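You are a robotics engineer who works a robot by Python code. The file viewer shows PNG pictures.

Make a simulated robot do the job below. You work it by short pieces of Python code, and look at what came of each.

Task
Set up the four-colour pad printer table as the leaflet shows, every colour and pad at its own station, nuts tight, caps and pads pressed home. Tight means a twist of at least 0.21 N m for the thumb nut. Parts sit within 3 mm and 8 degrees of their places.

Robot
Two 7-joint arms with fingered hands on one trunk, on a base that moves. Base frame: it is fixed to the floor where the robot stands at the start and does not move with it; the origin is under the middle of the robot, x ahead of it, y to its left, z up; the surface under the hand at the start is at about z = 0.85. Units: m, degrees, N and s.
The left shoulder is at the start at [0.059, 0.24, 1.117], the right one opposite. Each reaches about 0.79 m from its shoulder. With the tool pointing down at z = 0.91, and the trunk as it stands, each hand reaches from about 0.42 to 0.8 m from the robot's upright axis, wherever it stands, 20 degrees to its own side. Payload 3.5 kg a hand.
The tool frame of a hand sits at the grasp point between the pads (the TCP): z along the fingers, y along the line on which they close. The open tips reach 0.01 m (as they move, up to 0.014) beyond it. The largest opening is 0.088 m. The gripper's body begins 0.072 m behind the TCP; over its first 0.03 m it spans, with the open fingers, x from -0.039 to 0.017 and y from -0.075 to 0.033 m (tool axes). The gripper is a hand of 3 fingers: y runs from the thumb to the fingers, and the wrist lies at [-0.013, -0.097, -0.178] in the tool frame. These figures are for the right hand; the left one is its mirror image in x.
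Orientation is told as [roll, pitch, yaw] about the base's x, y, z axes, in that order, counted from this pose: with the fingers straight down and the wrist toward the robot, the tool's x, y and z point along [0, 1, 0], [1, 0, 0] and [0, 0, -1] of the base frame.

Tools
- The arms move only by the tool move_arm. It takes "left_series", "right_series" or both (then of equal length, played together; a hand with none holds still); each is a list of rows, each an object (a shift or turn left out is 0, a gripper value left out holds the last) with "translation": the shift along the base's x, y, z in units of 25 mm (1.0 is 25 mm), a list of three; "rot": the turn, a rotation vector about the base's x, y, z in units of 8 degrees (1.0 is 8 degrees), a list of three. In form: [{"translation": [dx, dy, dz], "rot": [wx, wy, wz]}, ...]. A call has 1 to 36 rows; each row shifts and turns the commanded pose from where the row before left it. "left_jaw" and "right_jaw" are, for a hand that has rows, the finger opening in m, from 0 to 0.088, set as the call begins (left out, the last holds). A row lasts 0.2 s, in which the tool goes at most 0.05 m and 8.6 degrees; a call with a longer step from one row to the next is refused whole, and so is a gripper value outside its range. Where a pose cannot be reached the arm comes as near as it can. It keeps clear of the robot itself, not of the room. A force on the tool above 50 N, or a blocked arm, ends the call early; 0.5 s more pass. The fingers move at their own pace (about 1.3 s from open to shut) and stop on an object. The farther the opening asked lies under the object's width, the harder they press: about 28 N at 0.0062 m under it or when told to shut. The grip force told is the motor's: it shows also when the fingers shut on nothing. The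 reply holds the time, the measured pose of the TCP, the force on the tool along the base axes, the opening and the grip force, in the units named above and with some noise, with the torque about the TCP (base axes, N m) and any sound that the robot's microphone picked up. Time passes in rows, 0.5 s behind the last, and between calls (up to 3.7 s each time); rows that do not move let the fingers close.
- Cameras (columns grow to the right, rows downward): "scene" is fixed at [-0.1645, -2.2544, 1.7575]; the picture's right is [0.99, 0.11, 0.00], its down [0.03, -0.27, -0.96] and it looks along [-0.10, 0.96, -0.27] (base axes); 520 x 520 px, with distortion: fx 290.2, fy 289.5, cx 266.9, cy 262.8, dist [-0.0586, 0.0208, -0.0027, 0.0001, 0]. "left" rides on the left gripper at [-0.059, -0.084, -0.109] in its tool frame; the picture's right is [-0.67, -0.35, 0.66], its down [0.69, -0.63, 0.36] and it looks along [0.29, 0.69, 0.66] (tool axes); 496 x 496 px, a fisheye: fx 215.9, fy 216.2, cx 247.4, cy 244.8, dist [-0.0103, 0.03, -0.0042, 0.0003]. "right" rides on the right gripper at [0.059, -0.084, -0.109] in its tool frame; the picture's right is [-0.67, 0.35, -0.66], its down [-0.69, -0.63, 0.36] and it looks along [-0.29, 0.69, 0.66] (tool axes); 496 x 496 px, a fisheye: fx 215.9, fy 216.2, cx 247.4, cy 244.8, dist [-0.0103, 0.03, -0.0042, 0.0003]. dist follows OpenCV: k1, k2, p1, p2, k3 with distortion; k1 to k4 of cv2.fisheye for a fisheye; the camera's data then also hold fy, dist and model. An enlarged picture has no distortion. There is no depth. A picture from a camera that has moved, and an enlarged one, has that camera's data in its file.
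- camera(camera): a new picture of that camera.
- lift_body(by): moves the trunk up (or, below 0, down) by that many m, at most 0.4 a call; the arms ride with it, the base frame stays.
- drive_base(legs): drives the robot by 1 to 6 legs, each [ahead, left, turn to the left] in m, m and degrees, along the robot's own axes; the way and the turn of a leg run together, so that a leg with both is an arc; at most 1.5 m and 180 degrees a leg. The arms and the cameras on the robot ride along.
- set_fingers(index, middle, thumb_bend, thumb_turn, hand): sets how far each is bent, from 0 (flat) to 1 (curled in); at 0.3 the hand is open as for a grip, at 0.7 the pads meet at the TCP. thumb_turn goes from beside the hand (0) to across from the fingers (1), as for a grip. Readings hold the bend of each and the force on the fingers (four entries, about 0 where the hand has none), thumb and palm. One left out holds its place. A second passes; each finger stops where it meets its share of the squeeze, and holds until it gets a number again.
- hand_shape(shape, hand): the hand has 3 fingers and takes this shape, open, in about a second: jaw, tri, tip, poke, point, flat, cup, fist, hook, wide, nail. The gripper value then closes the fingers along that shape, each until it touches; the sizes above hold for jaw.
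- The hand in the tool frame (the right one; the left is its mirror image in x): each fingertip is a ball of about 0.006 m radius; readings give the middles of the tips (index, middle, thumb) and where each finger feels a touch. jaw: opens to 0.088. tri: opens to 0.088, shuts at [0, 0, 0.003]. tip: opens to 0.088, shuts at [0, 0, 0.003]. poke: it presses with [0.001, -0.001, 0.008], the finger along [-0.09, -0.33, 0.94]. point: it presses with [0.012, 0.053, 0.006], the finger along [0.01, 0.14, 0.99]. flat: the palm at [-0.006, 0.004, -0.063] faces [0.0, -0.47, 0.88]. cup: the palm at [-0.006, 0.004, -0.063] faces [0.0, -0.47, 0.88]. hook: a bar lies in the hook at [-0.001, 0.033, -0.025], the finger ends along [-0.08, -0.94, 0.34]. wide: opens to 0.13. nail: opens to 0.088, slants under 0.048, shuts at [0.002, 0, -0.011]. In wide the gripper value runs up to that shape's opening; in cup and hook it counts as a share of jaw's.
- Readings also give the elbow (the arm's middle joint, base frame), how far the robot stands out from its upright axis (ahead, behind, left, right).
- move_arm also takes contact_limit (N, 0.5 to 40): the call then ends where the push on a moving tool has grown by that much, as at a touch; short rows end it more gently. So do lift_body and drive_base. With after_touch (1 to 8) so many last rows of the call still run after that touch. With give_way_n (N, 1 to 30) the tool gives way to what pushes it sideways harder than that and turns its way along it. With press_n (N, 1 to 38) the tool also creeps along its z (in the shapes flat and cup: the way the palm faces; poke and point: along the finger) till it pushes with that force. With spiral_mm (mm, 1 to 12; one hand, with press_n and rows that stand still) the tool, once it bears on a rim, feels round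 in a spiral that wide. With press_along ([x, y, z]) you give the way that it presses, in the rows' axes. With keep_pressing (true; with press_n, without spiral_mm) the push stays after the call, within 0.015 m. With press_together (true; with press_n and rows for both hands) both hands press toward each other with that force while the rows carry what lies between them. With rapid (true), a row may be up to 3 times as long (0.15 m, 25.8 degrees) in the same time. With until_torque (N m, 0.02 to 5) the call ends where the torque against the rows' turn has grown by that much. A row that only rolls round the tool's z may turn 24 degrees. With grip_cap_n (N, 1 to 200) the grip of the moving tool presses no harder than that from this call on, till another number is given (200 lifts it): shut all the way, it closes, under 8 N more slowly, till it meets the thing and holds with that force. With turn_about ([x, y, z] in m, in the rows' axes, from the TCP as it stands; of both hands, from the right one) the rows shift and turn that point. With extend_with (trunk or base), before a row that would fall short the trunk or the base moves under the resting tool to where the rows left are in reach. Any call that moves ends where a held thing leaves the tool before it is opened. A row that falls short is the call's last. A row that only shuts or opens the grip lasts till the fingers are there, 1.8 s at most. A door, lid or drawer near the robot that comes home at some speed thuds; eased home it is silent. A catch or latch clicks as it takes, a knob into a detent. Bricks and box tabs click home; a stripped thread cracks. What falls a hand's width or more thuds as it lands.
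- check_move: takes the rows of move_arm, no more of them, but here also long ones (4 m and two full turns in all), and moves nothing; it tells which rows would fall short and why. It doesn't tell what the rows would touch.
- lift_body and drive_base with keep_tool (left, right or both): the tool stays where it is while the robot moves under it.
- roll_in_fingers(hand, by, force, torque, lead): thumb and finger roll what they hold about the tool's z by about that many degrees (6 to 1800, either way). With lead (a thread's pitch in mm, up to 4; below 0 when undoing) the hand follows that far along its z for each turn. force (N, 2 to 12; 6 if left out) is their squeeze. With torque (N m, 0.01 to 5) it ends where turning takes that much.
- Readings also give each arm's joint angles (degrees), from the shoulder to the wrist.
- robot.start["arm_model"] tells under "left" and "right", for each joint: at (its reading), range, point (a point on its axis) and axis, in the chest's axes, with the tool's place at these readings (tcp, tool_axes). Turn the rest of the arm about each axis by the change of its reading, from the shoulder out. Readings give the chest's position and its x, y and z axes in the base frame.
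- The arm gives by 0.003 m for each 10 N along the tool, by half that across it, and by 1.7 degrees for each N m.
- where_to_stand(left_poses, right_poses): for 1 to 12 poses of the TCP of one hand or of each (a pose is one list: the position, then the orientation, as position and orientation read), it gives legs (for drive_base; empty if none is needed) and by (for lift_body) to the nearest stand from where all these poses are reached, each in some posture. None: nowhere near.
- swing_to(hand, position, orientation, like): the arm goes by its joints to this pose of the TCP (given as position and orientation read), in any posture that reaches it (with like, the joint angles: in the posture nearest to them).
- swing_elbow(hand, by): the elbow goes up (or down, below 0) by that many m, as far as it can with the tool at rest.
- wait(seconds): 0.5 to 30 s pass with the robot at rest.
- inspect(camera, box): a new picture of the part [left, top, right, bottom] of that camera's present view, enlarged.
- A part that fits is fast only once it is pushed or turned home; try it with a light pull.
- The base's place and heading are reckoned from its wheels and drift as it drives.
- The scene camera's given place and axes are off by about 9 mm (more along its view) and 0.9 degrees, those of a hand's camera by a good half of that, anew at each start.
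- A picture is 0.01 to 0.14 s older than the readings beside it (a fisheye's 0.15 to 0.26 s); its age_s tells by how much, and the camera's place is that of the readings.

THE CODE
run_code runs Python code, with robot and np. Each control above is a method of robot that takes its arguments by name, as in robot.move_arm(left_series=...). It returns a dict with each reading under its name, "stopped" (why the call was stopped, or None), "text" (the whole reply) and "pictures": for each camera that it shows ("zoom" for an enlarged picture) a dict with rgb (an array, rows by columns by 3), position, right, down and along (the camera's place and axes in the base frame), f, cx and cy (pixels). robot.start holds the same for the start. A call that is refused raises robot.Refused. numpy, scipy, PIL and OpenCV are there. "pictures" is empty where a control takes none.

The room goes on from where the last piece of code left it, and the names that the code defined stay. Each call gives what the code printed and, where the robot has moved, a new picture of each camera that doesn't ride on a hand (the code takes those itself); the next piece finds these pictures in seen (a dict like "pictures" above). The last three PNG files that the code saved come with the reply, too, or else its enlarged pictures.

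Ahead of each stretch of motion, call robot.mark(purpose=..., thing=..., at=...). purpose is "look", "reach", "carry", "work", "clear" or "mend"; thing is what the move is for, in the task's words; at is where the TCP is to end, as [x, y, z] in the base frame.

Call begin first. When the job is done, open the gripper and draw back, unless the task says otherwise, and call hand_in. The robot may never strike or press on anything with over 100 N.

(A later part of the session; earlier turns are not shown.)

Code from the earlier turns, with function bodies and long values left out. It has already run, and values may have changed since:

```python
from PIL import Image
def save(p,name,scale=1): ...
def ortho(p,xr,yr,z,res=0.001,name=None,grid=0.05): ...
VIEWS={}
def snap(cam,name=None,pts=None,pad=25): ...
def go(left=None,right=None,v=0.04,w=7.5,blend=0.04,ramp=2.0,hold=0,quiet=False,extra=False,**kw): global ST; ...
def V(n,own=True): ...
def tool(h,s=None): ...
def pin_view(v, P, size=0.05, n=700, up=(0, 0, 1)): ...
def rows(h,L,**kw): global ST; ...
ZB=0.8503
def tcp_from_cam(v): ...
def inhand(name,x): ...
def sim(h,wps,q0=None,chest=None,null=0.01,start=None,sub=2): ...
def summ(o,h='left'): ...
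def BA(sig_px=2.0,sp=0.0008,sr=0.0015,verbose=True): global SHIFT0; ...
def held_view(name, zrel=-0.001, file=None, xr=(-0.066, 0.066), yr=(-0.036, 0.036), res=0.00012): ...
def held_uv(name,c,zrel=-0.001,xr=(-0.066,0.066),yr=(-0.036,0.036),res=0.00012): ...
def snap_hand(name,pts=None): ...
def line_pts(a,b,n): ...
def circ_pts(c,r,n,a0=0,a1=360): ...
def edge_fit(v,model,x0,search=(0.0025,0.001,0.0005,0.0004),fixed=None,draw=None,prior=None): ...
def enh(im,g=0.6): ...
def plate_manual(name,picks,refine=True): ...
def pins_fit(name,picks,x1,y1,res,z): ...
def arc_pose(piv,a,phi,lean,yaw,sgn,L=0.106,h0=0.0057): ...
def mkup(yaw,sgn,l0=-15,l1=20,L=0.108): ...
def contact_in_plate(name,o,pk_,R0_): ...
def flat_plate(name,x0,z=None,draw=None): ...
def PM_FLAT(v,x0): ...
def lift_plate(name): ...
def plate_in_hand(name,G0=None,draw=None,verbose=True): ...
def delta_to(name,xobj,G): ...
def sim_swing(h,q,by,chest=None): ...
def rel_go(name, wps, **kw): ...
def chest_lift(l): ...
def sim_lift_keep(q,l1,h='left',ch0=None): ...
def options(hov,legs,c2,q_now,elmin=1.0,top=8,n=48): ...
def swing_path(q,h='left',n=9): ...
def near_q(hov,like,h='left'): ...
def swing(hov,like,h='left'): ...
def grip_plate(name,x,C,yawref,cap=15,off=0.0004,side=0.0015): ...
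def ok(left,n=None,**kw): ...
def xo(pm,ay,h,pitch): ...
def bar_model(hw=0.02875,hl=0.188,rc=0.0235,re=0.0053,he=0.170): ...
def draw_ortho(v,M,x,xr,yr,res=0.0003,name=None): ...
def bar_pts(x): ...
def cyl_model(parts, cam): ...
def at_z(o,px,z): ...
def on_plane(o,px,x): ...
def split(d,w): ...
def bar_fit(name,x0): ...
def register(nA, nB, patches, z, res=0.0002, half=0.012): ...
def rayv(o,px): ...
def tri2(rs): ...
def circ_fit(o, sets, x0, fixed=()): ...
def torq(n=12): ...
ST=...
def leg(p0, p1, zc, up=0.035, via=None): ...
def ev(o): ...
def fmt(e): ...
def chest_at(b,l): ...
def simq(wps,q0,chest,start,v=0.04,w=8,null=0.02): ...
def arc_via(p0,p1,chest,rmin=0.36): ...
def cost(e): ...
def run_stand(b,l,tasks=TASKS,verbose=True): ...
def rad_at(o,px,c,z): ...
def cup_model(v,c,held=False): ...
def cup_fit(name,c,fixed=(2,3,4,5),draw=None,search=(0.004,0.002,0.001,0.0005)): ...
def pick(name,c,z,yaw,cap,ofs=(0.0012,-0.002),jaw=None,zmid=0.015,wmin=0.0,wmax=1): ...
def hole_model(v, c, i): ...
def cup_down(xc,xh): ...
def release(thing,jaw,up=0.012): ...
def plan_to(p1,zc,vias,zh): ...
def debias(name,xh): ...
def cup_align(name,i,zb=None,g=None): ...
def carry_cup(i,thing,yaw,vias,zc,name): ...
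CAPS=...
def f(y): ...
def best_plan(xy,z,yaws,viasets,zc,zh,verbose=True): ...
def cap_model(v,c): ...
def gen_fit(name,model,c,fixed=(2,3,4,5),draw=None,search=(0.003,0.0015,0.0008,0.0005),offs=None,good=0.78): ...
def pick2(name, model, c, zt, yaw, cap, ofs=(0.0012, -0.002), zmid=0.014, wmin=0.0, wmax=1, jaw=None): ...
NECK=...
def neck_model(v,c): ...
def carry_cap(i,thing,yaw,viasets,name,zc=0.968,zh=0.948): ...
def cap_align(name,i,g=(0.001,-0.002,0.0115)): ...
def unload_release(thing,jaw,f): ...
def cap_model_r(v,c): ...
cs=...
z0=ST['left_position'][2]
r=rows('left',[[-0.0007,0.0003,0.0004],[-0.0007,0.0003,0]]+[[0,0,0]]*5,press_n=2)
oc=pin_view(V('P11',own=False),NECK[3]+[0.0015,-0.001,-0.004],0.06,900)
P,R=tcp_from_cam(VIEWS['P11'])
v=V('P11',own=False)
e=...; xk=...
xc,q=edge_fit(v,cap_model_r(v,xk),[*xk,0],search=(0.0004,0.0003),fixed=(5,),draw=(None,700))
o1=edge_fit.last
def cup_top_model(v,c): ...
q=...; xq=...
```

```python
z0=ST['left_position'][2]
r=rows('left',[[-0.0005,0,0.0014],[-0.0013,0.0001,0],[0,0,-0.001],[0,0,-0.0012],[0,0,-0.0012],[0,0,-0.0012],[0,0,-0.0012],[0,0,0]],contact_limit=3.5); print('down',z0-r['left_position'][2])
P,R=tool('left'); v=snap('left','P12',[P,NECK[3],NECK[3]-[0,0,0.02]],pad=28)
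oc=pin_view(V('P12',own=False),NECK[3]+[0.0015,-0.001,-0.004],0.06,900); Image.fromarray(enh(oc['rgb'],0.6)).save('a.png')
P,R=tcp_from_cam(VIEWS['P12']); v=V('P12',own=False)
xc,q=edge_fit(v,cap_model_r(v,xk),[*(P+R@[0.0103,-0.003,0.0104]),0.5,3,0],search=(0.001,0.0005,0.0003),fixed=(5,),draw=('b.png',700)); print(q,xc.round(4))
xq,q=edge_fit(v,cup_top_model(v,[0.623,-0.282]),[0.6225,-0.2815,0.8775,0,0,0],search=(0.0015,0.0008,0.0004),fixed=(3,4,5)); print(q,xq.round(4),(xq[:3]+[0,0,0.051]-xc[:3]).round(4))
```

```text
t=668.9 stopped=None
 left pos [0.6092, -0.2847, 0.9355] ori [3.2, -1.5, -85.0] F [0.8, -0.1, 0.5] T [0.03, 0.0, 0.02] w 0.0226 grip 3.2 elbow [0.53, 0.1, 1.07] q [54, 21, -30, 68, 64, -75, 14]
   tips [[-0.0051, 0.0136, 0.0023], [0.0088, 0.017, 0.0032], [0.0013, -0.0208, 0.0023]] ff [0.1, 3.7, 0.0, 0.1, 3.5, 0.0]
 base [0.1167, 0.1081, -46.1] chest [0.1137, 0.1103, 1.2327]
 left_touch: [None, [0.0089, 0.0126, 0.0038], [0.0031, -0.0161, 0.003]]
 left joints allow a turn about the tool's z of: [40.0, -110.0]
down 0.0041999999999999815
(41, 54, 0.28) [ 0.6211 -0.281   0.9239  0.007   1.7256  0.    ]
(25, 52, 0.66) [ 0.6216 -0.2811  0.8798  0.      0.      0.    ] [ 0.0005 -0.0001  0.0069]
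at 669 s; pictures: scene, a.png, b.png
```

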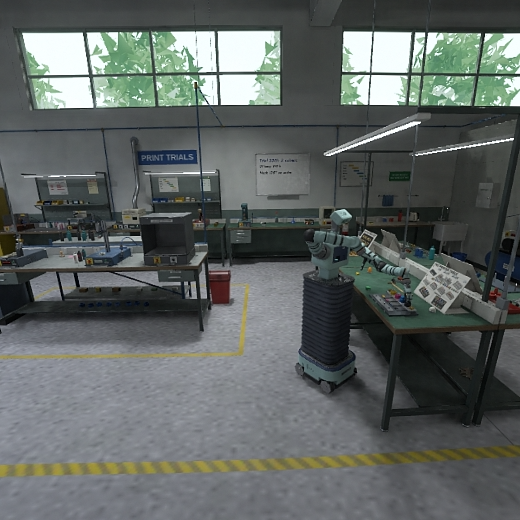

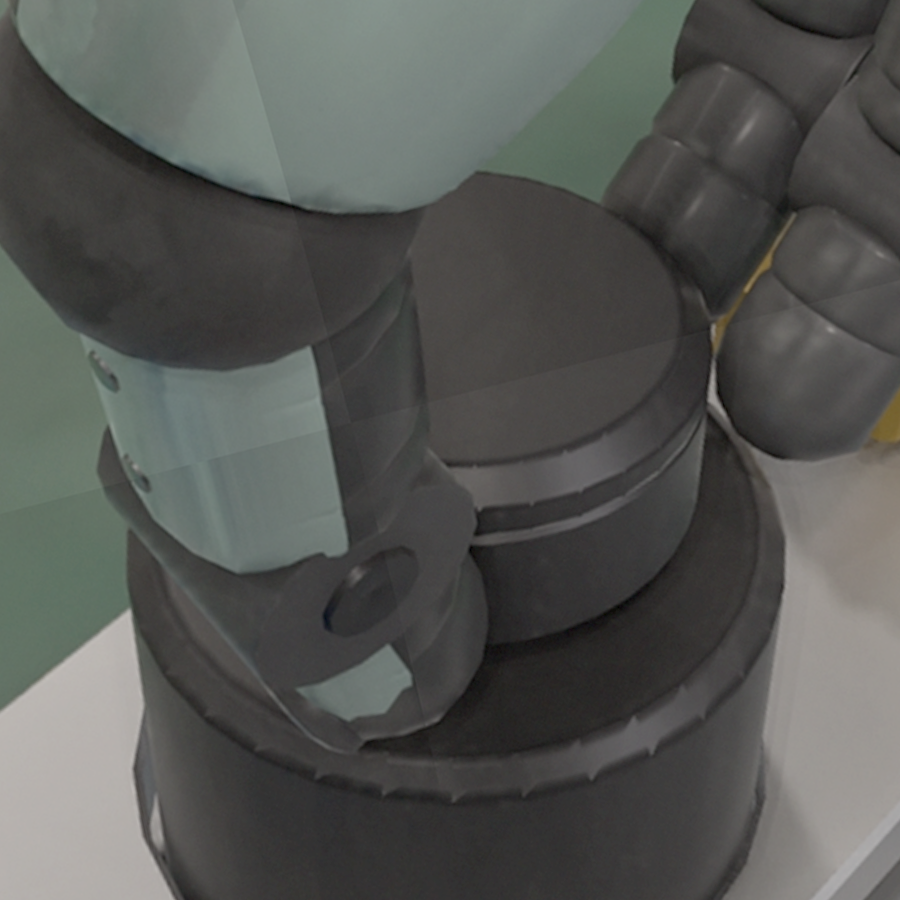

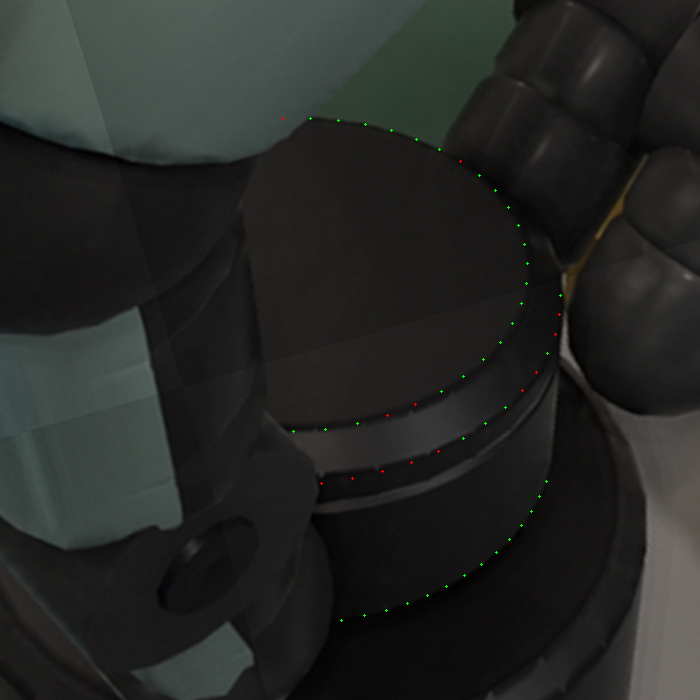

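```python
robot.mark(purpose='work',thing='black cap',at=[0.62,-0.284,0.93])
r=rows('left',[[0,0,0],[0,0,0],[0.005,0.0004,-0.0005,0.7,1.6,0],[0.0052,0.0003,-0.0005,0.7,1.6,0],[0,0,0],[0,0,0]],left_jaw=0.046)
P,R=tool('left'); v=snap('left','P13',[P,NECK[3],NECK[3]-[0,0,0.02]],pad=25)
xc,q=gen_fit('P13',cap_model,[0.6215,-0.2812,0.9225],fixed=(5,),search=(0.002,0.001,0.0005),good=0.7,draw='a.png')
P,R=tcp_from_cam(VIEWS['P13']); g=R.T@(xc[:3]-P); print('in hand',g.round(4))
```

```text
t=671.3 stopped=None
 left pos [0.6199, -0.2852, 0.934] ori [0.2, 0.4, -85.0] F [0.5, 0.6, -0.6] T [-0.01, -0.02, -0.06] w 0.0451 grip 0.1 elbow [0.53, 0.09, 1.09] q [56, 21, -29, 62, 69, -76, 11]
   tips [[-0.0051, 0.0287, 0.0034], [0.0092, 0.0286, 0.0036], [0.0007, -0.0301, 0.0016]] ff [0.0, 0.1, 0.0, 0.0, 0.0, 0.0]
 base [0.1167, 0.1081, -46.1] chest [0.1137, 0.1103, 1.2327]
 left_mean force: [0.13, -0.05, -0.26]
 right_mean force: [-0.22, -0.1, 0.13]
 left joints allow a turn about the tool's z of: [40.0, -100.0]
P13 (53, 80, 0.57) [ 0.6217 -0.2817  0.9202 -2.3741 -1.9095  0.    ]
in hand [ 0.0013 -0.0019  0.0129]
at 671 s; pictures: scene, a.png
```

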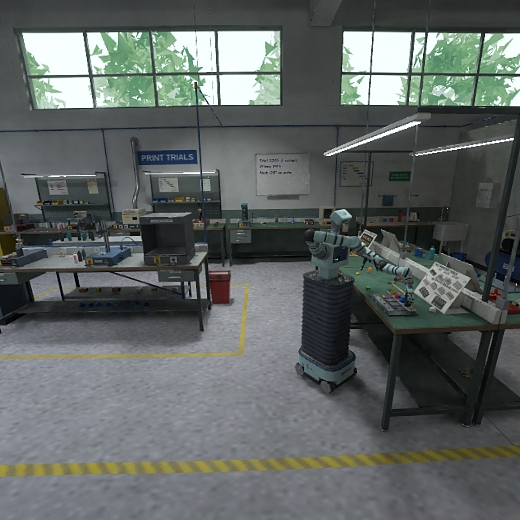

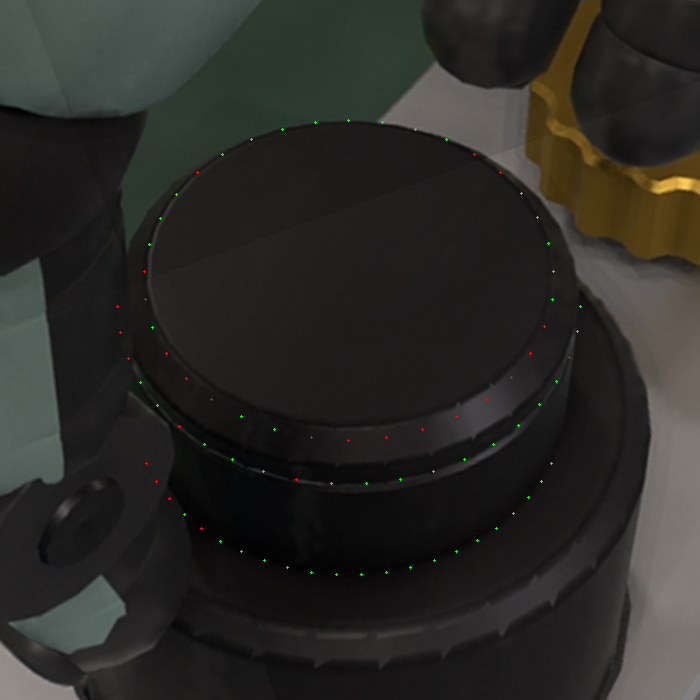

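```python
r=rows('left',[[-0.0004,0,-0.0018]]+[[0,0,0]]*4,left_jaw=0.0,grip_cap_n=24)
z0=r['left_position'][2]
r=rows('left',[[0,0,0]]*6,press_n=15); print('down',z0-r['left_position'][2])
P,R=tool('left'); v=snap('left','P14',[P,NECK[3],NECK[3]-[0,0,0.02]],pad=25)
oc=pin_view(V('P14',own=False),NECK[3]+[0.0,0.0,-0.004],0.06,900); Image.fromarray(enh(oc['rgb'],0.55)).save('a.png')
```

```text
t=672.8 stopped=None
 left pos [0.6184, -0.285, 0.9319] ori [0.2, 0.4, -85.0] F [-0.1, 0.9, 0.8] T [0.0, -0.01, -0.03] w 0.0243 grip 16.9 elbow [0.53, 0.08, 1.08] q [56, 20, -29, 62, 69, -76, 11]
   tips [[-0.0042, 0.0158, 0.0024], [0.0105, 0.0161, 0.0031], [0.0001, -0.0209, 0.0026]] ff [12.5, 7.6, 0.0, 0.0, 20.3, 0.1]
 base [0.1167, 0.1081, -46.1] chest [0.1138, 0.1104, 1.2327]
 left_mean force: [0.05, -0.05, -0.09]
 left_touch: [[-0.004, 0.0129, 0.0032], [0.0074, 0.0115, 0.0028], [0.0003, -0.0182, 0.0013]]
 right_mean force: [0.09, -0.02, -0.09]
 left joints allow a turn about the tool's z of: [40.0, -100.0]
t=674.1 stopped=None
 left pos [0.619, -0.2845, 0.9297] ori [0.2, 0.3, -85.0] F [0.8, 3.3, 15.2] T [0.03, -0.04, 0.01] w 0.0211 grip 23.4 elbow [0.53, 0.08, 1.08] q [56, 20, -29, 60, 68, -74, 10]
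   tips [[-0.0061, 0.0153, 0.0033], [0.0089, 0.0152, 0.003], [0.0001, -0.0209, 0.0026]] ff [14.1, 9.0, 0.1, 0.1, 25.2, 0.1]
 base [0.1166, 0.1082, -46.1] chest [0.1109, 0.1107, 1.2328]
 left_mean force: [0.64, 1.99, 11.54]
 left_touch: [[-0.0045, 0.0125, 0.0024], [0.0085, 0.0119, 0.0028], [0.0004, -0.0177, 0.0024]]
 right_mean force: [0.27, -0.07, 0.13]
 left joints allow a turn about the tool's z of: [30.0, -100.0]
 heard: snap
down 0.0021999999999999797
at 674 s; pictures: scene, a.png
```

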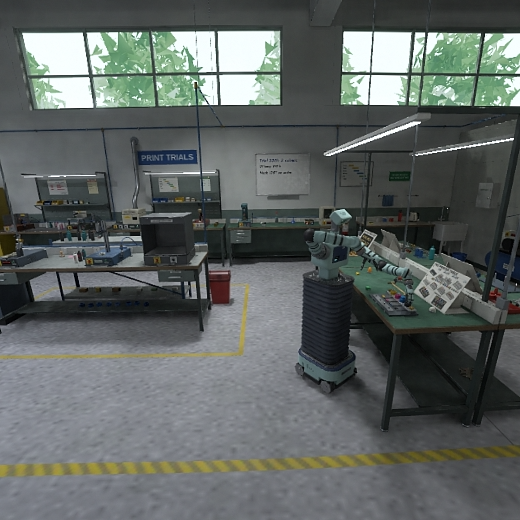

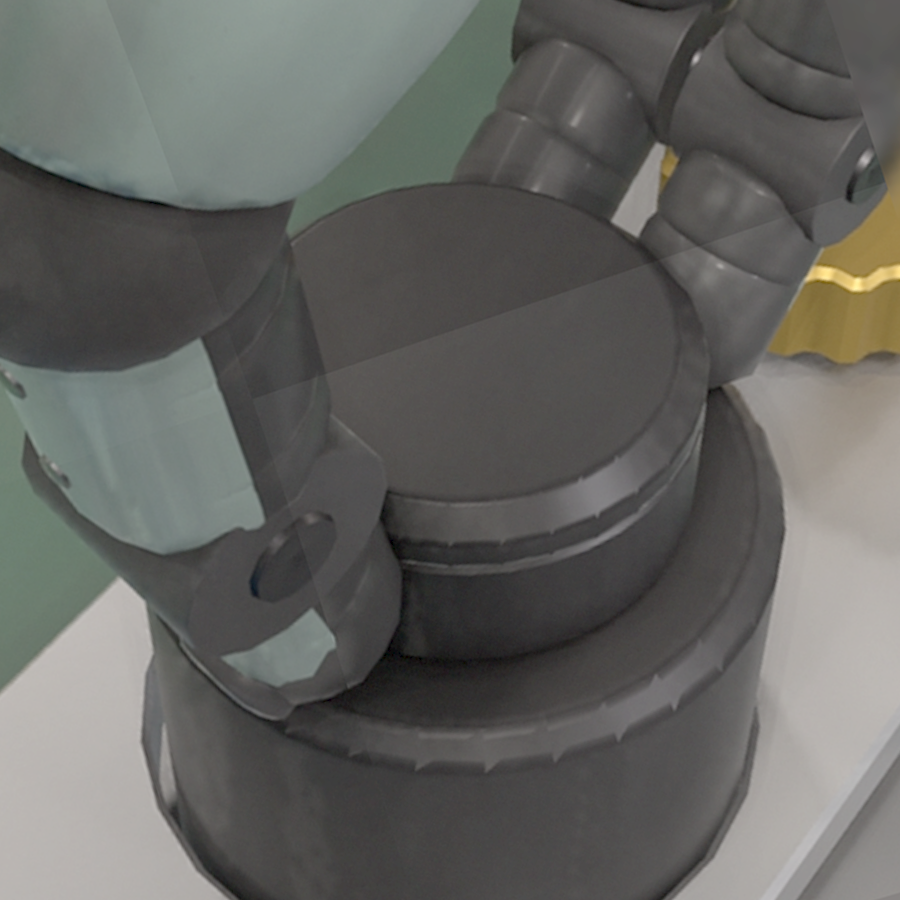

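```python
ims=[ortho(V(n,own=False),(0.78,1.08),(0.02,0.34),ZB,res=0.0005,grid=0.05) for n in ('R10','B0')]
Image.fromarray(np.hstack([enh(i,0.8) for i in ims])).save('a.png')
o1=pin_view(V('R10',own=False),[0.95,0.15,0.92],0.35,800); o2=pin_view(V('C12',own=False),[0.93,0.15,0.93],0.45,800)
Image.fromarray(np.hstack([enh(o1['rgb'],0.8),enh(o2['rgb'],0.8)])).save('b.png')
```

```text
at 674 s; pictures: a.png, b.png
```

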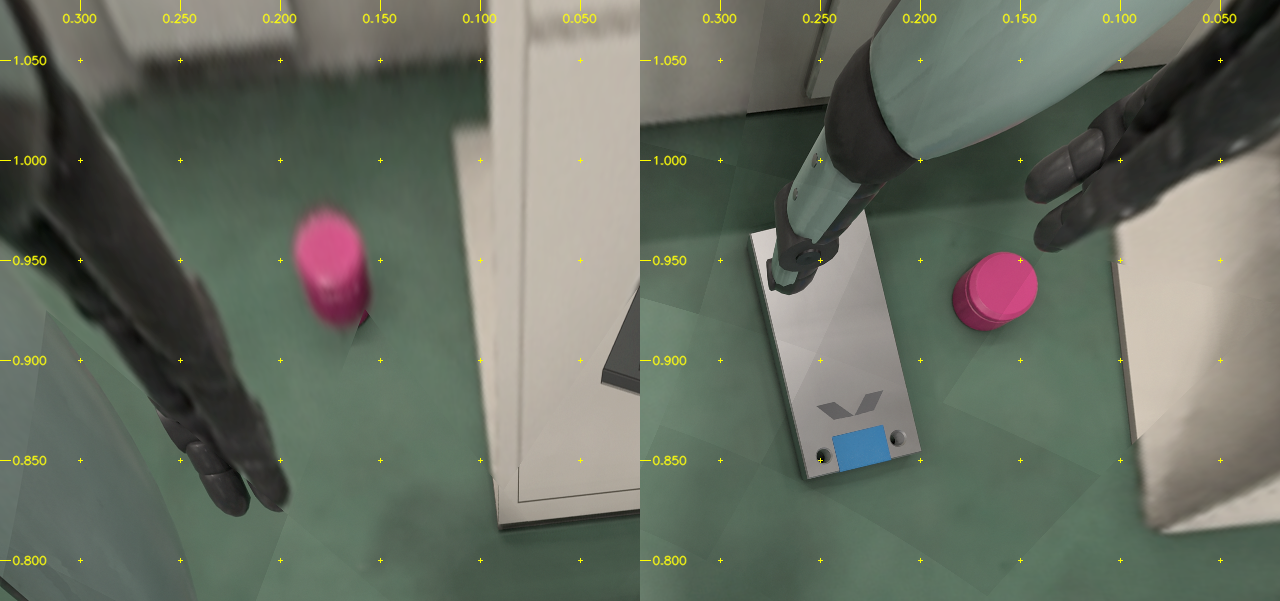

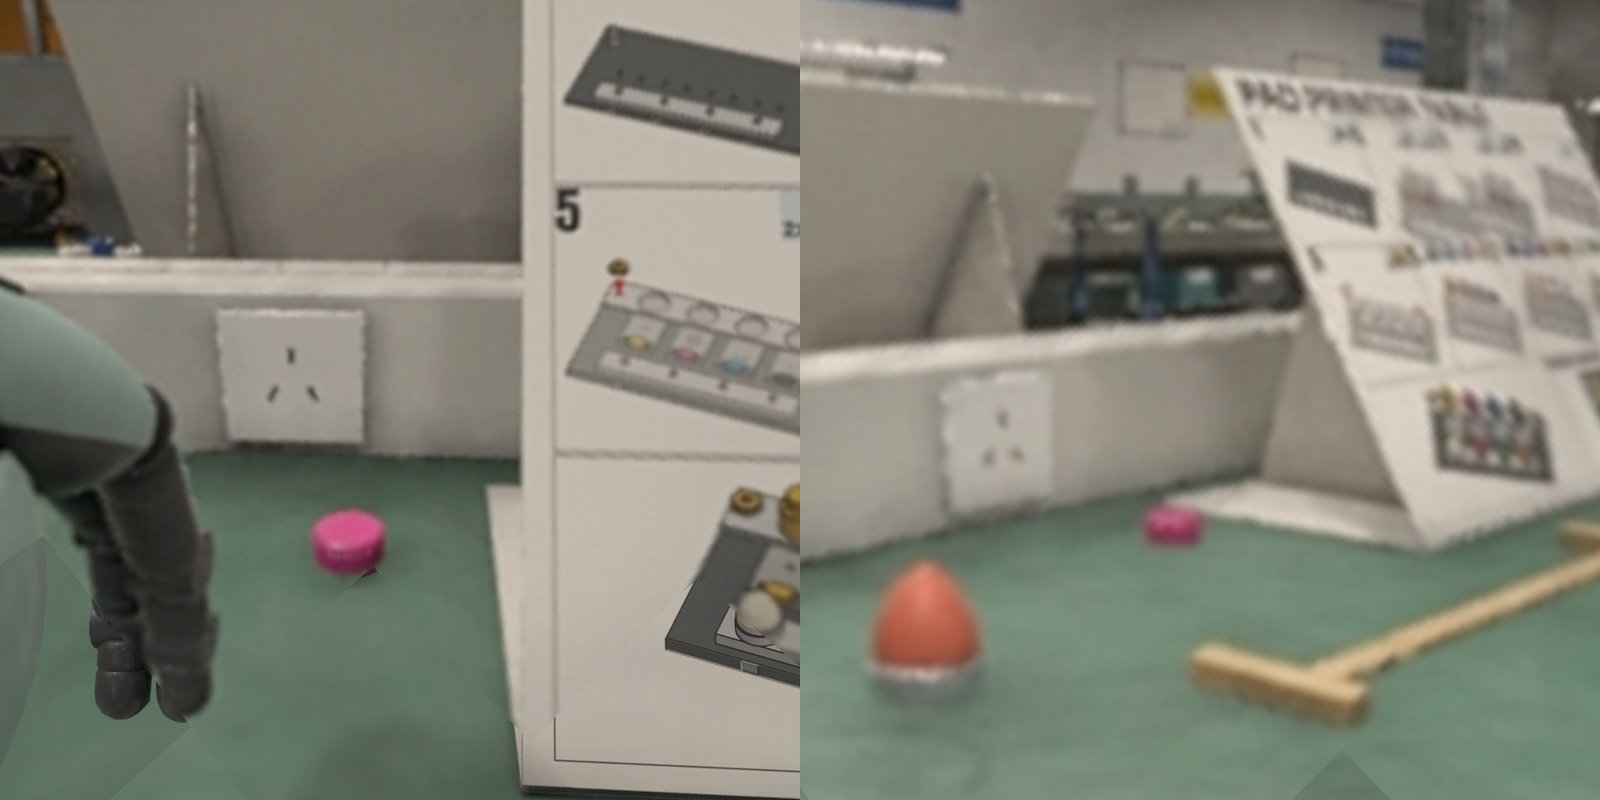

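```python
unload_release('black cap',0.05,15)
CAPS['magenta'][:2]=[0.9315,0.169]
p1,W,k=best_plan(CAPS['magenta'],0.8615,(-30,-22,-12),[[(0.645,-0.15),(0.79,0.18)]],0.968,0.892)
if k:
    W[-2][2]=0.925
    robot.mark(purpose='reach',thing='magenta cap',at=p1[:3].tolist())
    go(W,v=0.04,blend=0.05,hold=2,left_jaw=0.052)
    v=snap('left','P15',[CAPS['magenta']],pad=25); save(v,'b.png',0.3)
    x,q=gen_fit('P15',cap_model,[*CAPS['magenta'][:2],ZB],draw='c.png')
```

```text
unloaded [1.5, 1.4, 5.3]
-30 m  38 err 0.000 ez 1.059 dq  7 trav  440 q [ 32.  51.   2.  40.  71. -57.  -3.] E [0.58 0.29 1.09]
-22 m  37 err 0.000 ez 1.058 dq  7 trav  430 q [ 30.  51.   1.  44.  63. -56.  12.] E [0.57 0.29 1.08]
-12 m  35 err 0.000 ez 1.056 dq  7 trav  423 q [ 29.  51.  -2.  48.  54. -58.  31.] E [0.57 0.3  1.08]
chosen [  0.9315   0.169    0.8615   0.       0.     -12.    ] (True, 'every row is in reach')
t=682.8 stopped=None
 left pos [0.9304, 0.1651, 0.8935] ori [0.0, 0.0, -12.1] F [0.3, 0.9, 0.3] T [0.02, 0.0, -0.02] w 0.0522 grip 0.1 elbow [0.57, 0.31, 1.09] q [27, 53, 1, 57, 56, -66, 37]
 base [0.1167, 0.1081, -46.1] chest [0.1134, 0.111, 1.2323]
 left_mean force: [0.02, 0.19, -0.01]
 right_mean force: [0.01, -0.07, -0.17]
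 left joints allow a turn about the tool's z of: [40.0, -70.0]
P15 (53, 80, 0.63) [0.9294 0.1697 0.8503 0.     0.     0.    ]
at 683 s; pictures: scene, b.png, c.png
```

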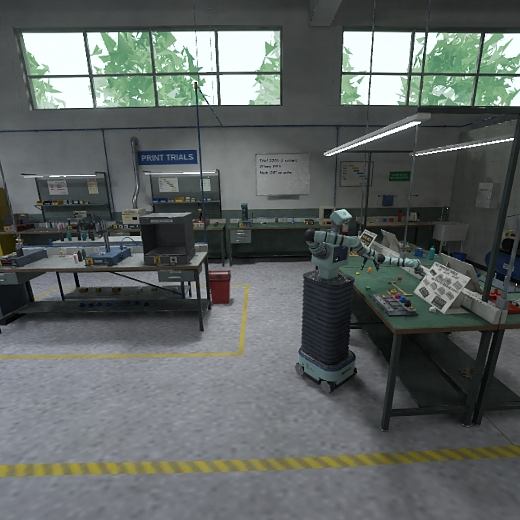

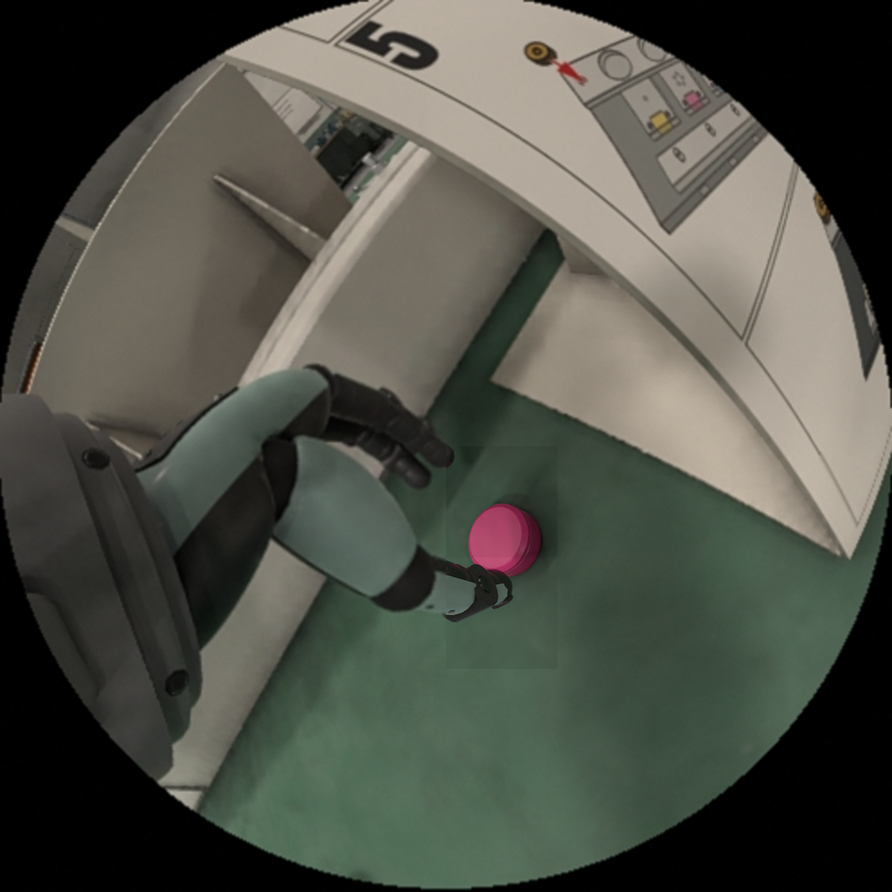

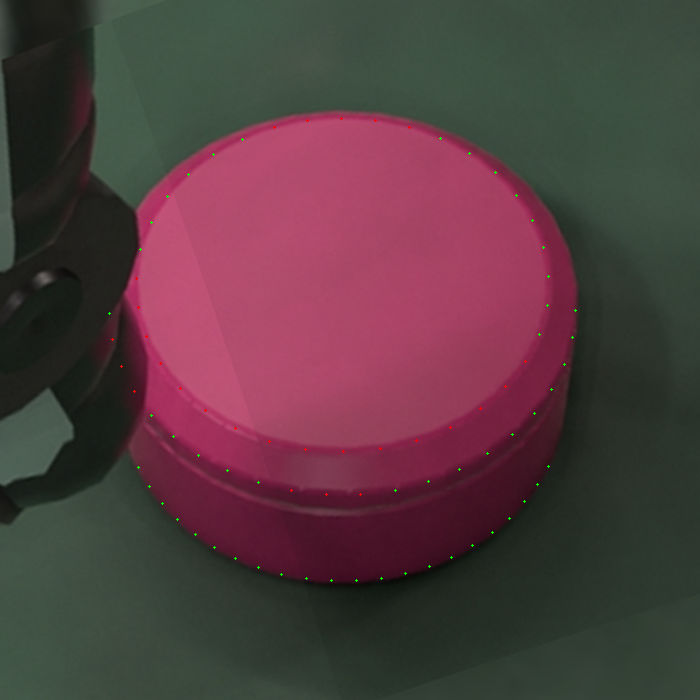

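```python
def cap_align(name,i,g=(0.0,-0.002,0.0115)):
    P,R=tcp_from_cam(VIEWS[name]); v=V(name,own=False)
    xc,qc=gen_fit(name,cap_model_r,P+R@g,fixed=(5,),search=(0.002,0.001,0.0005),good=0.85,draw=None); o1=edge_fit.last
    def nm(v,c): return neck_model(v,c)[:30]+cup_top_model(v,c)[12:]
    xn,qn=gen_fit(name,nm,NECK[i]-[0,0,0.0502],fixed=(3,4,5),search=(0.002,0.001,0.0005),good=0.78); o2=edge_fit.last
    Image.fromarray(np.hstack([enh(o1['rgb'],0.8),enh(o2['rgb'],0.8)])).save('b.png')
    print('in hand',(R.T@(xc[:3]-P)).round(4),'delta to neck top',(xn[:3]+[0,0,0.051]-xc[:3]).round(4)); return xc,xn
if pick2('P15',cap_model,x,0.0115,-22,8,ofs=(-0.0002,-0.002),wmin=0.015,wmax=0.034):
    if carry_cap(1,'magenta cap',-70,[[(0.80,0.18),(0.66,-0.04)]],'P16',zc=0.968): res=cap_align('P16',1)
```

```text
P15b (65, 80, 0.77) [0.9308 0.1702 0.8508 0.     0.     0.    ]
trim [-0.001   0.0012 -0.0004]
t=687.0 stopped=None
 left pos [0.9306, 0.1694, 0.8617] ori [0.0, 0.0, -22.0] F [0.8, -0.3, 0.1] T [0.02, 0.0, -0.02] w 0.0249 grip 7.6 elbow [0.57, 0.3, 1.08] q [28, 52, 0, 48, 63, -57, 15]
   tips [[-0.0044, 0.0181, 0.0028], [0.0091, 0.0163, 0.0028], [-0.0001, -0.0209, 0.0014]] ff [4.8, 2.0, 0.0, 0.0, 6.7, 0.0]
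 base [0.1167, 0.1081, -46.1] chest [0.1133, 0.111, 1.2323]
 left_mean force: [-0.01, 0.0, 0.19]
 left_touch: [[-0.0041, 0.0129, 0.0032], [0.0069, 0.0119, 0.003], [0.0012, -0.0178, 0.0031]]
 right_mean force: [-0.12, -0.3, -0.09]
 left joints allow a turn about the tool's z of: [20.0, -70.0]
-70 m  31 err 0.000 ez 1.034 dq  7 trav  330 q [ 32.  38. -26. 104.  64. -87.  42.] E [0.54 0.24 1.03]
chosen [  0.60424435  -0.13312141   0.93         0.           0.         -70.        ] (True, 'every row is in reach')
t=691.4 stopped=None
 left pos [0.6066, -0.1298, 0.9477] ori [0.1, -0.2, -69.9] F [-0.8, -0.3, -0.5] T [0.0, -0.02, -0.02] w 0.0247 grip 8.1 elbow [0.55, 0.24, 1.04] q [33, 40, -25, 107, 67, -89, 44]
   tips [[-0.0044, 0.0181, 0.0028], [0.0103, 0.0163, 0.003], [-0.0001, -0.0209, 0.0014]] ff [4.8, 2.6, 0.0, 0.0, 7.0, 0.0]
 base [0.1167, 0.1081, -46.1] chest [0.1131, 0.1101, 1.2315]
 left_mean force: [-0.02, -0.17, 0.11]
 left_touch: [[-0.0039, 0.0141, 0.0025], [0.0082, 0.0117, 0.0029], [0.0004, -0.0172, 0.0032]]
 right_mean force: [0.11, 0.09, -0.11]
 left joints allow a turn about the tool's z of: [270.0, -110.0]
P16 (53, 54, 0.31) [ 0.607  -0.1284  0.9389  1.6683  1.5972  0.    ]
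P16 (68, 70, 0.37) [ 0.6062 -0.1308  0.8772  0.      0.      0.    ]
in hand [-0.0004 -0.0022  0.0086] delta to neck top [-0.0008 -0.0023 -0.0107]
at 691 s; pictures: scene, c.png, a.png, b.png
```

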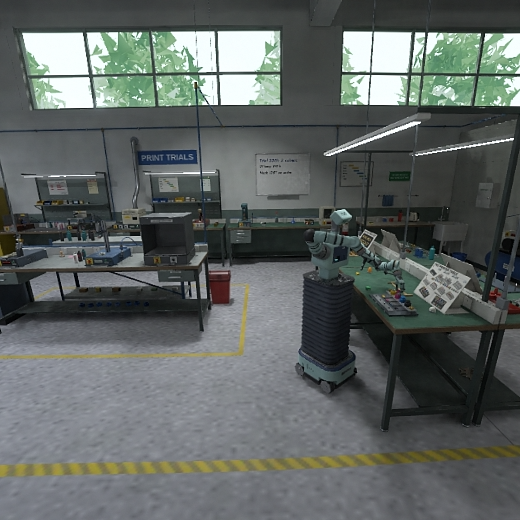

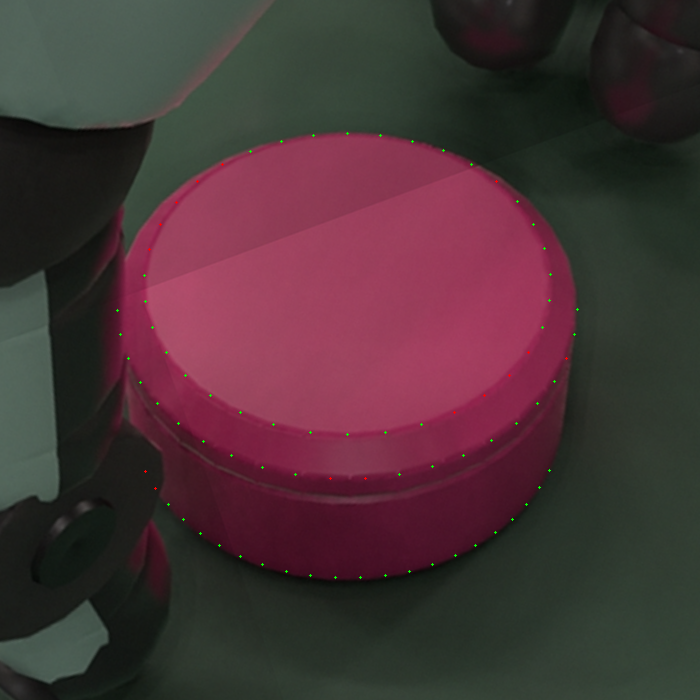

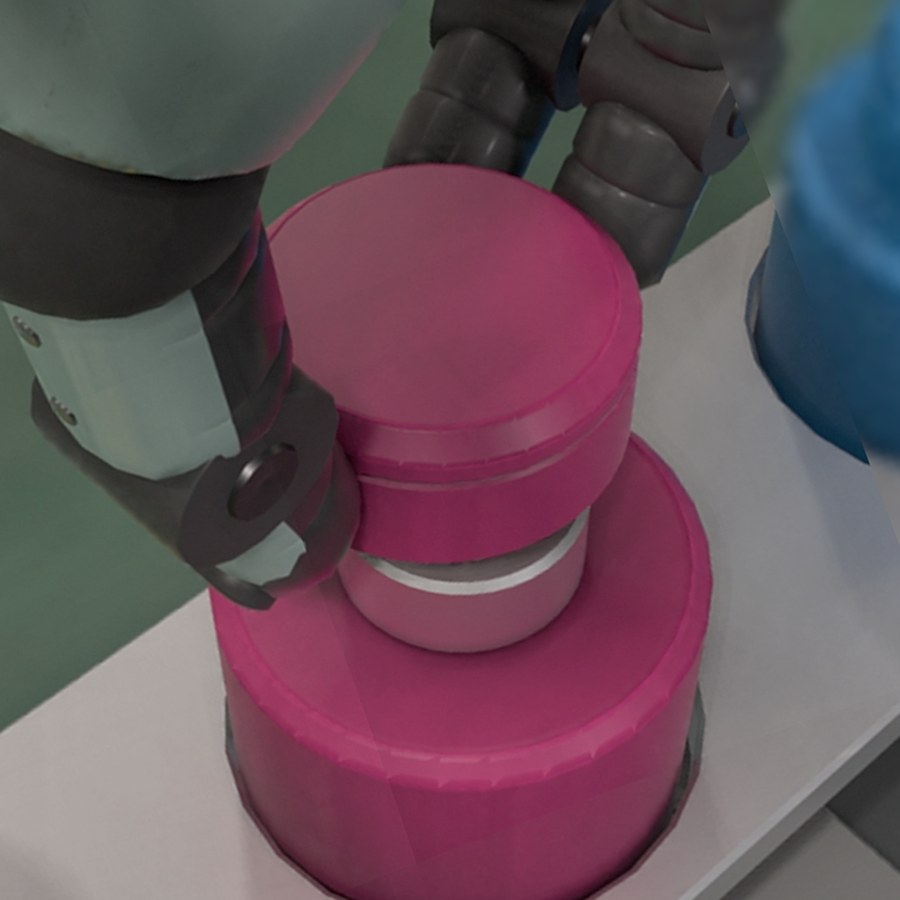

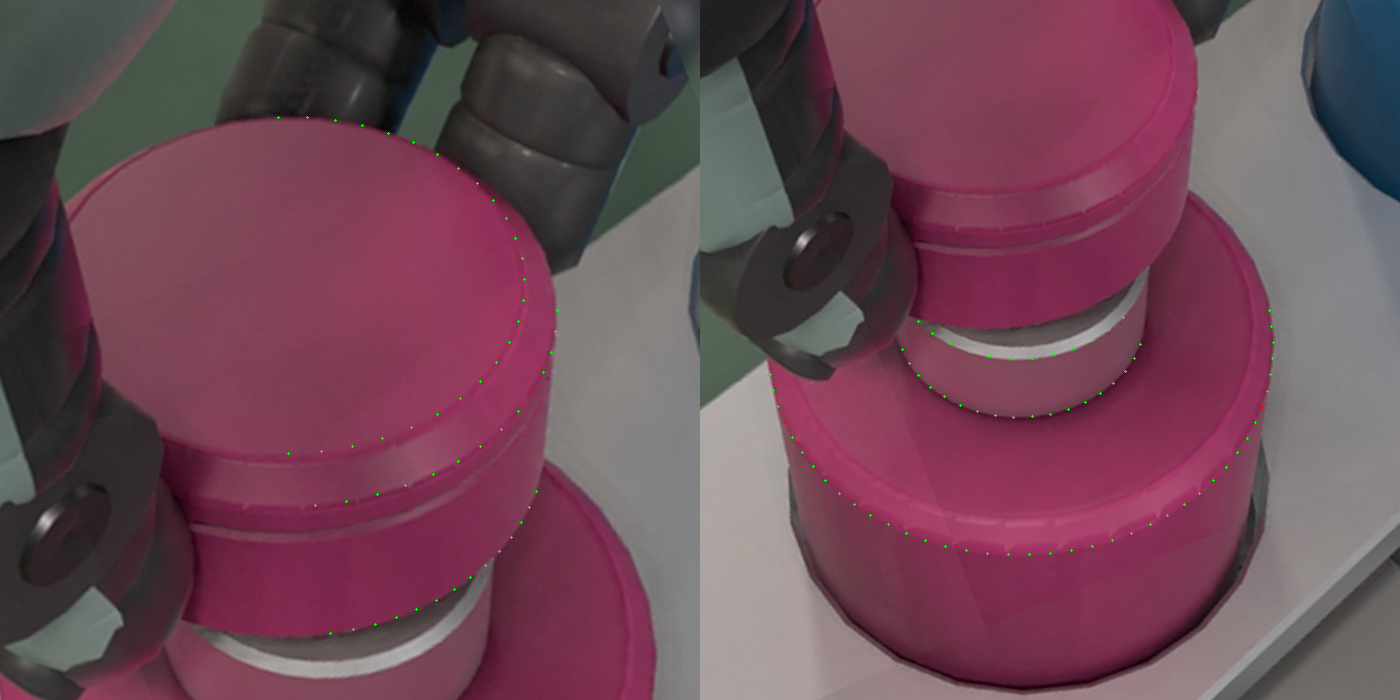

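```python
def cap_model_h(v,c):
    az=np.arctan2(v['position'][1]-c[1],v['position'][0]-c[0])
    return cyl_model([(0.016,0,-20,70,16),(0.014,0.0135,-25,235,36),(0.016,0.0114,-22,85,18)],az)
v=V('P16',own=False); P,R=tcp_from_cam(VIEWS['P16']); xc,xn=res
for fx in ((5,),(3,4,5)):
    for dz in (0,-0.002):
        u=(xc[:3]-v['position']); u/=u[2]; x0=np.r_[xc[:3]+u*dz,0,0,0]
        x1,q=edge_fit(v,cap_model_h(v,x0),x0,search=(0.0007,0.0004,0.0003),fixed=fx,draw=('b.png',800)); print(fx,q,x1.round(4),(R.T@(x1[:3]-P)).round(4),(xn[:3]+[0,0,0.051]-x1[:3]).round(4))
for n,g in (('P1',[0.0021,-0.0019,0.0111]),('P3',[0.0025,-0.0023,0.0108]),('P4',[0.0033,-0.0025,0.009])):
    vv=V(n,own=False); Pp,Rp=tcp_from_cam(VIEWS[n]); x0=np.r_[Pp+Rp@g,0,0,0]; x2,q=edge_fit(vv,cap_model_h(vv,x0),x0,search=(0.0007,0.0004,0.0003),fixed=(5,))
    x3,q3=edge_fit(vv,cup_top_model(vv,[0.612,-0.2065])[12:],[0.612,-0.207,0.877,0,0,0],search=(0.0015,0.0008,0.0004),fixed=(3,4,5)); print(n,q,x2.round(4),q3,x3[:3].round(4),(x3[:3]+[0,0,0.051]-x2[:3]).round(4))
```

```text
(5,) (64, 70, 0.28) [ 0.608  -0.1293  0.9376  0.4914 -0.0173  0.    ] [ 0.0002 -0.001   0.0099] [-0.0018 -0.0014 -0.0094]
(5,) (64, 70, 0.35) [ 0.608  -0.1293  0.9376  0.4469  0.0171  0.    ] [ 0.0002 -0.001   0.0099] [-0.0018 -0.0014 -0.0094]
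(3, 4, 5) (61, 70, 0.29) [ 0.6081 -0.1295  0.9374  0.      0.      0.    ] [ 0.0003 -0.0008  0.01  ] [-0.0019 -0.0013 -0.0093]
(3, 4, 5) (65, 70, 0.35) [ 0.6083 -0.1298  0.937   0.      0.      0.    ] [ 0.0004 -0.0005  0.0105] [-0.0021 -0.001  -0.0089]
P1 (64, 70, 0.24) [ 0.611  -0.2084  0.9363  0.8684  0.0303  0.    ] (39, 40, 0.23) [ 0.612  -0.2062  0.8776] [ 0.0011  0.0022 -0.0076]
P3 (66, 70, 0.22) [ 0.6111 -0.2077  0.9259  1.1496  0.6149  0.    ] (39, 40, 0.27) [ 0.611  -0.2083  0.8768] [-0.0001 -0.0006  0.0019]
P4 (66, 70, 0.24) [ 0.612  -0.2058  0.92   -0.1603 -0.5264  0.    ] (29, 40, 0.35) [ 0.6119 -0.2052  0.8793] [-0.      0.0006  0.0103]
at 691 s; pictures: b.png
```

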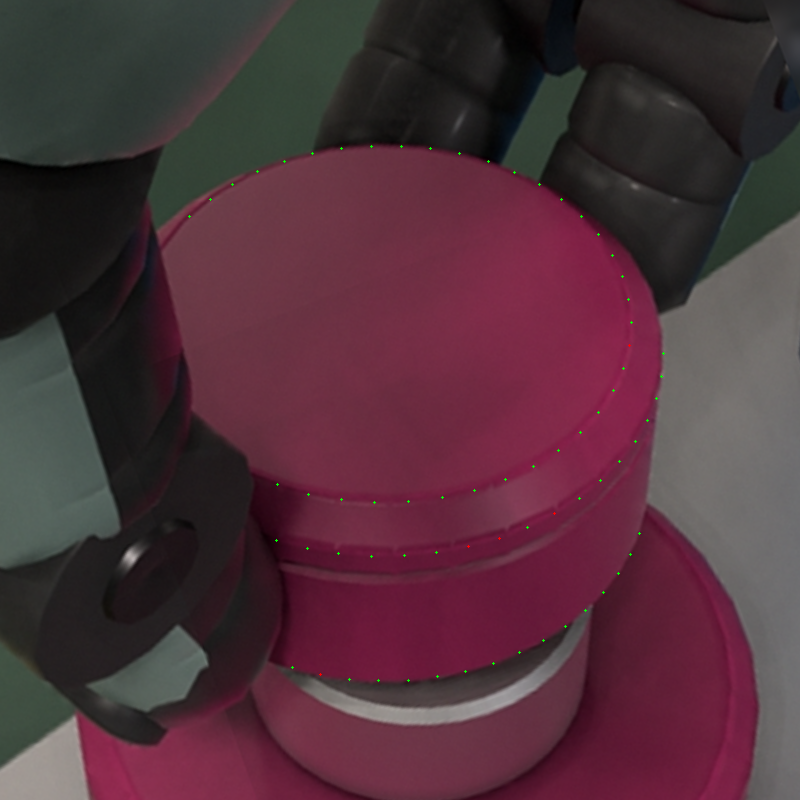

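```python
def cap_align(name,i,g):
    P,R=tcp_from_cam(VIEWS[name]); v=V(name,own=False)
    xc,qc=gen_fit(name,cap_model_h,P+R@np.array(g),fixed=(5,),search=(0.0012,0.0007,0.0004),good=0.85,draw=None); o1=edge_fit.last
    def nm(v,c): return neck_model(v,c)[12:30]+cup_top_model(v,c)[12:]
    xn,qn=gen_fit(name,nm,NECK[i]-[0,0,0.0502],fixed=(3,4,5),search=(0.002,0.001,0.0005),good=0.8); o2=edge_fit.last
    Image.fromarray(np.hstack([enh(o1['rgb'],0.8),enh(o2['rgb'],0.8)])).save('b.png')
    gi=R.T@(xc[:3]-P); d=xn[:3]+[0,0,0.051]-xc[:3]; print('in hand',gi.round(4),'delta to neck top',d.round(4)); return d,gi,(qc[0]>0.7*qc[1] and qn[0]>0.6*qn[1])
def cap_on(name,i,d,g,thing):
    a=-d[2]-0.003
    r=rows('left',[[d[0]*0.6,d[1]*0.6,-a*0.5],[d[0]*0.4,d[1]*0.4,-a*0.5],[0,0,0],[0,0,0]],quiet=True)
    P,R=tool('left'); snap('left',name,[P,NECK[i],NECK[i]-[0,0,0.02]],pad=28); d,g,good=cap_align(name,i,g)
    if not good or np.hypot(*d[:2])>0.003: print('check'); return False
    z0=r['left_position'][2]; n=int(np.ceil((-d[2]+0.006)/0.0013))
    r=rows('left',[[d[0],d[1],-0.0003]]+[[0,0,-0.0013]]*n,contact_limit=3.5,quiet=True); dn=z0-r['left_position'][2]; print('down',round(dn,4),'of gap',round(-d[2],4),r['stopped'],r['left_contact_force'])
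    if dn<-d[2]+0.003: return False
    robot.mark(purpose='work',thing=thing,at=[float(NECK[i][0]),float(NECK[i][1]),0.93])
    r=rows('left',[[0,0,0]]*8,press_n=15,left_jaw=0.0,grip_cap_n=24)
    P,R=tool('left'); snap('left',name+'z',[P,NECK[i]-[0,0,0.02]],pad=22)
    o=pin_view(V(name+'z',own=False),NECK[i]-[0,0,0.004],0.06,800); Image.fromarray(enh(o['rgb'],0.8)).save('a.png')
    return 'heard' in r
NECK[1][:2]=[0.6055,-0.1308]
print(cap_on('P17',1,np.array([-0.0019,-0.0013,-0.0093]),[0.0002,-0.001,0.0099],'magenta cap'))
```

```text
P17 (55, 70, 0.26) [ 0.6037 -0.1314  0.9313  0.8434  0.7866  0.    ]
P17 (51, 58, 0.28) [ 0.6049 -0.1313  0.8774  0.      0.      0.    ]
in hand [ 0.0001 -0.0013  0.0096] delta to neck top [ 0.0012  0.0002 -0.0029]
down 0.0101 of gap 0.0029 None [-0.2, 1.2, 0.7]
t=696.1 stopped=None
 left pos [0.6034, -0.1351, 0.9283] ori [0.2, -0.6, -70.0] F [-3.1, 2.1, 14.4] T [0.02, -0.02, -0.04] w 0.0212 grip 23.9 elbow [0.55, 0.24, 1.03] q [32, 39, -26, 105, 64, -86, 42]
   tips [[-0.003, 0.0152, 0.0016], [0.0103, 0.0141, 0.0021], [0.0018, -0.0202, 0.002]] ff [18.8, 9.3, 0.1, 0.0, 26.5, 0.0]
 base [0.1166, 0.1081, -46.1] chest [0.1094, 0.1117, 1.2316]
 left_mean force: [-2.13, 1.64, 12.5]
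 left_touch: [[-0.0027, 0.0143, 0.0022], [0.0086, 0.0119, 0.0031], [0.0022, -0.0178, 0.0015]]
 right_mean force: [0.1, -0.17, -0.35]
 left joints allow a turn about the tool's z of: [260.0, -110.0]
 heard: snap
True
at 696 s; pictures: scene, b.png, a.png
```

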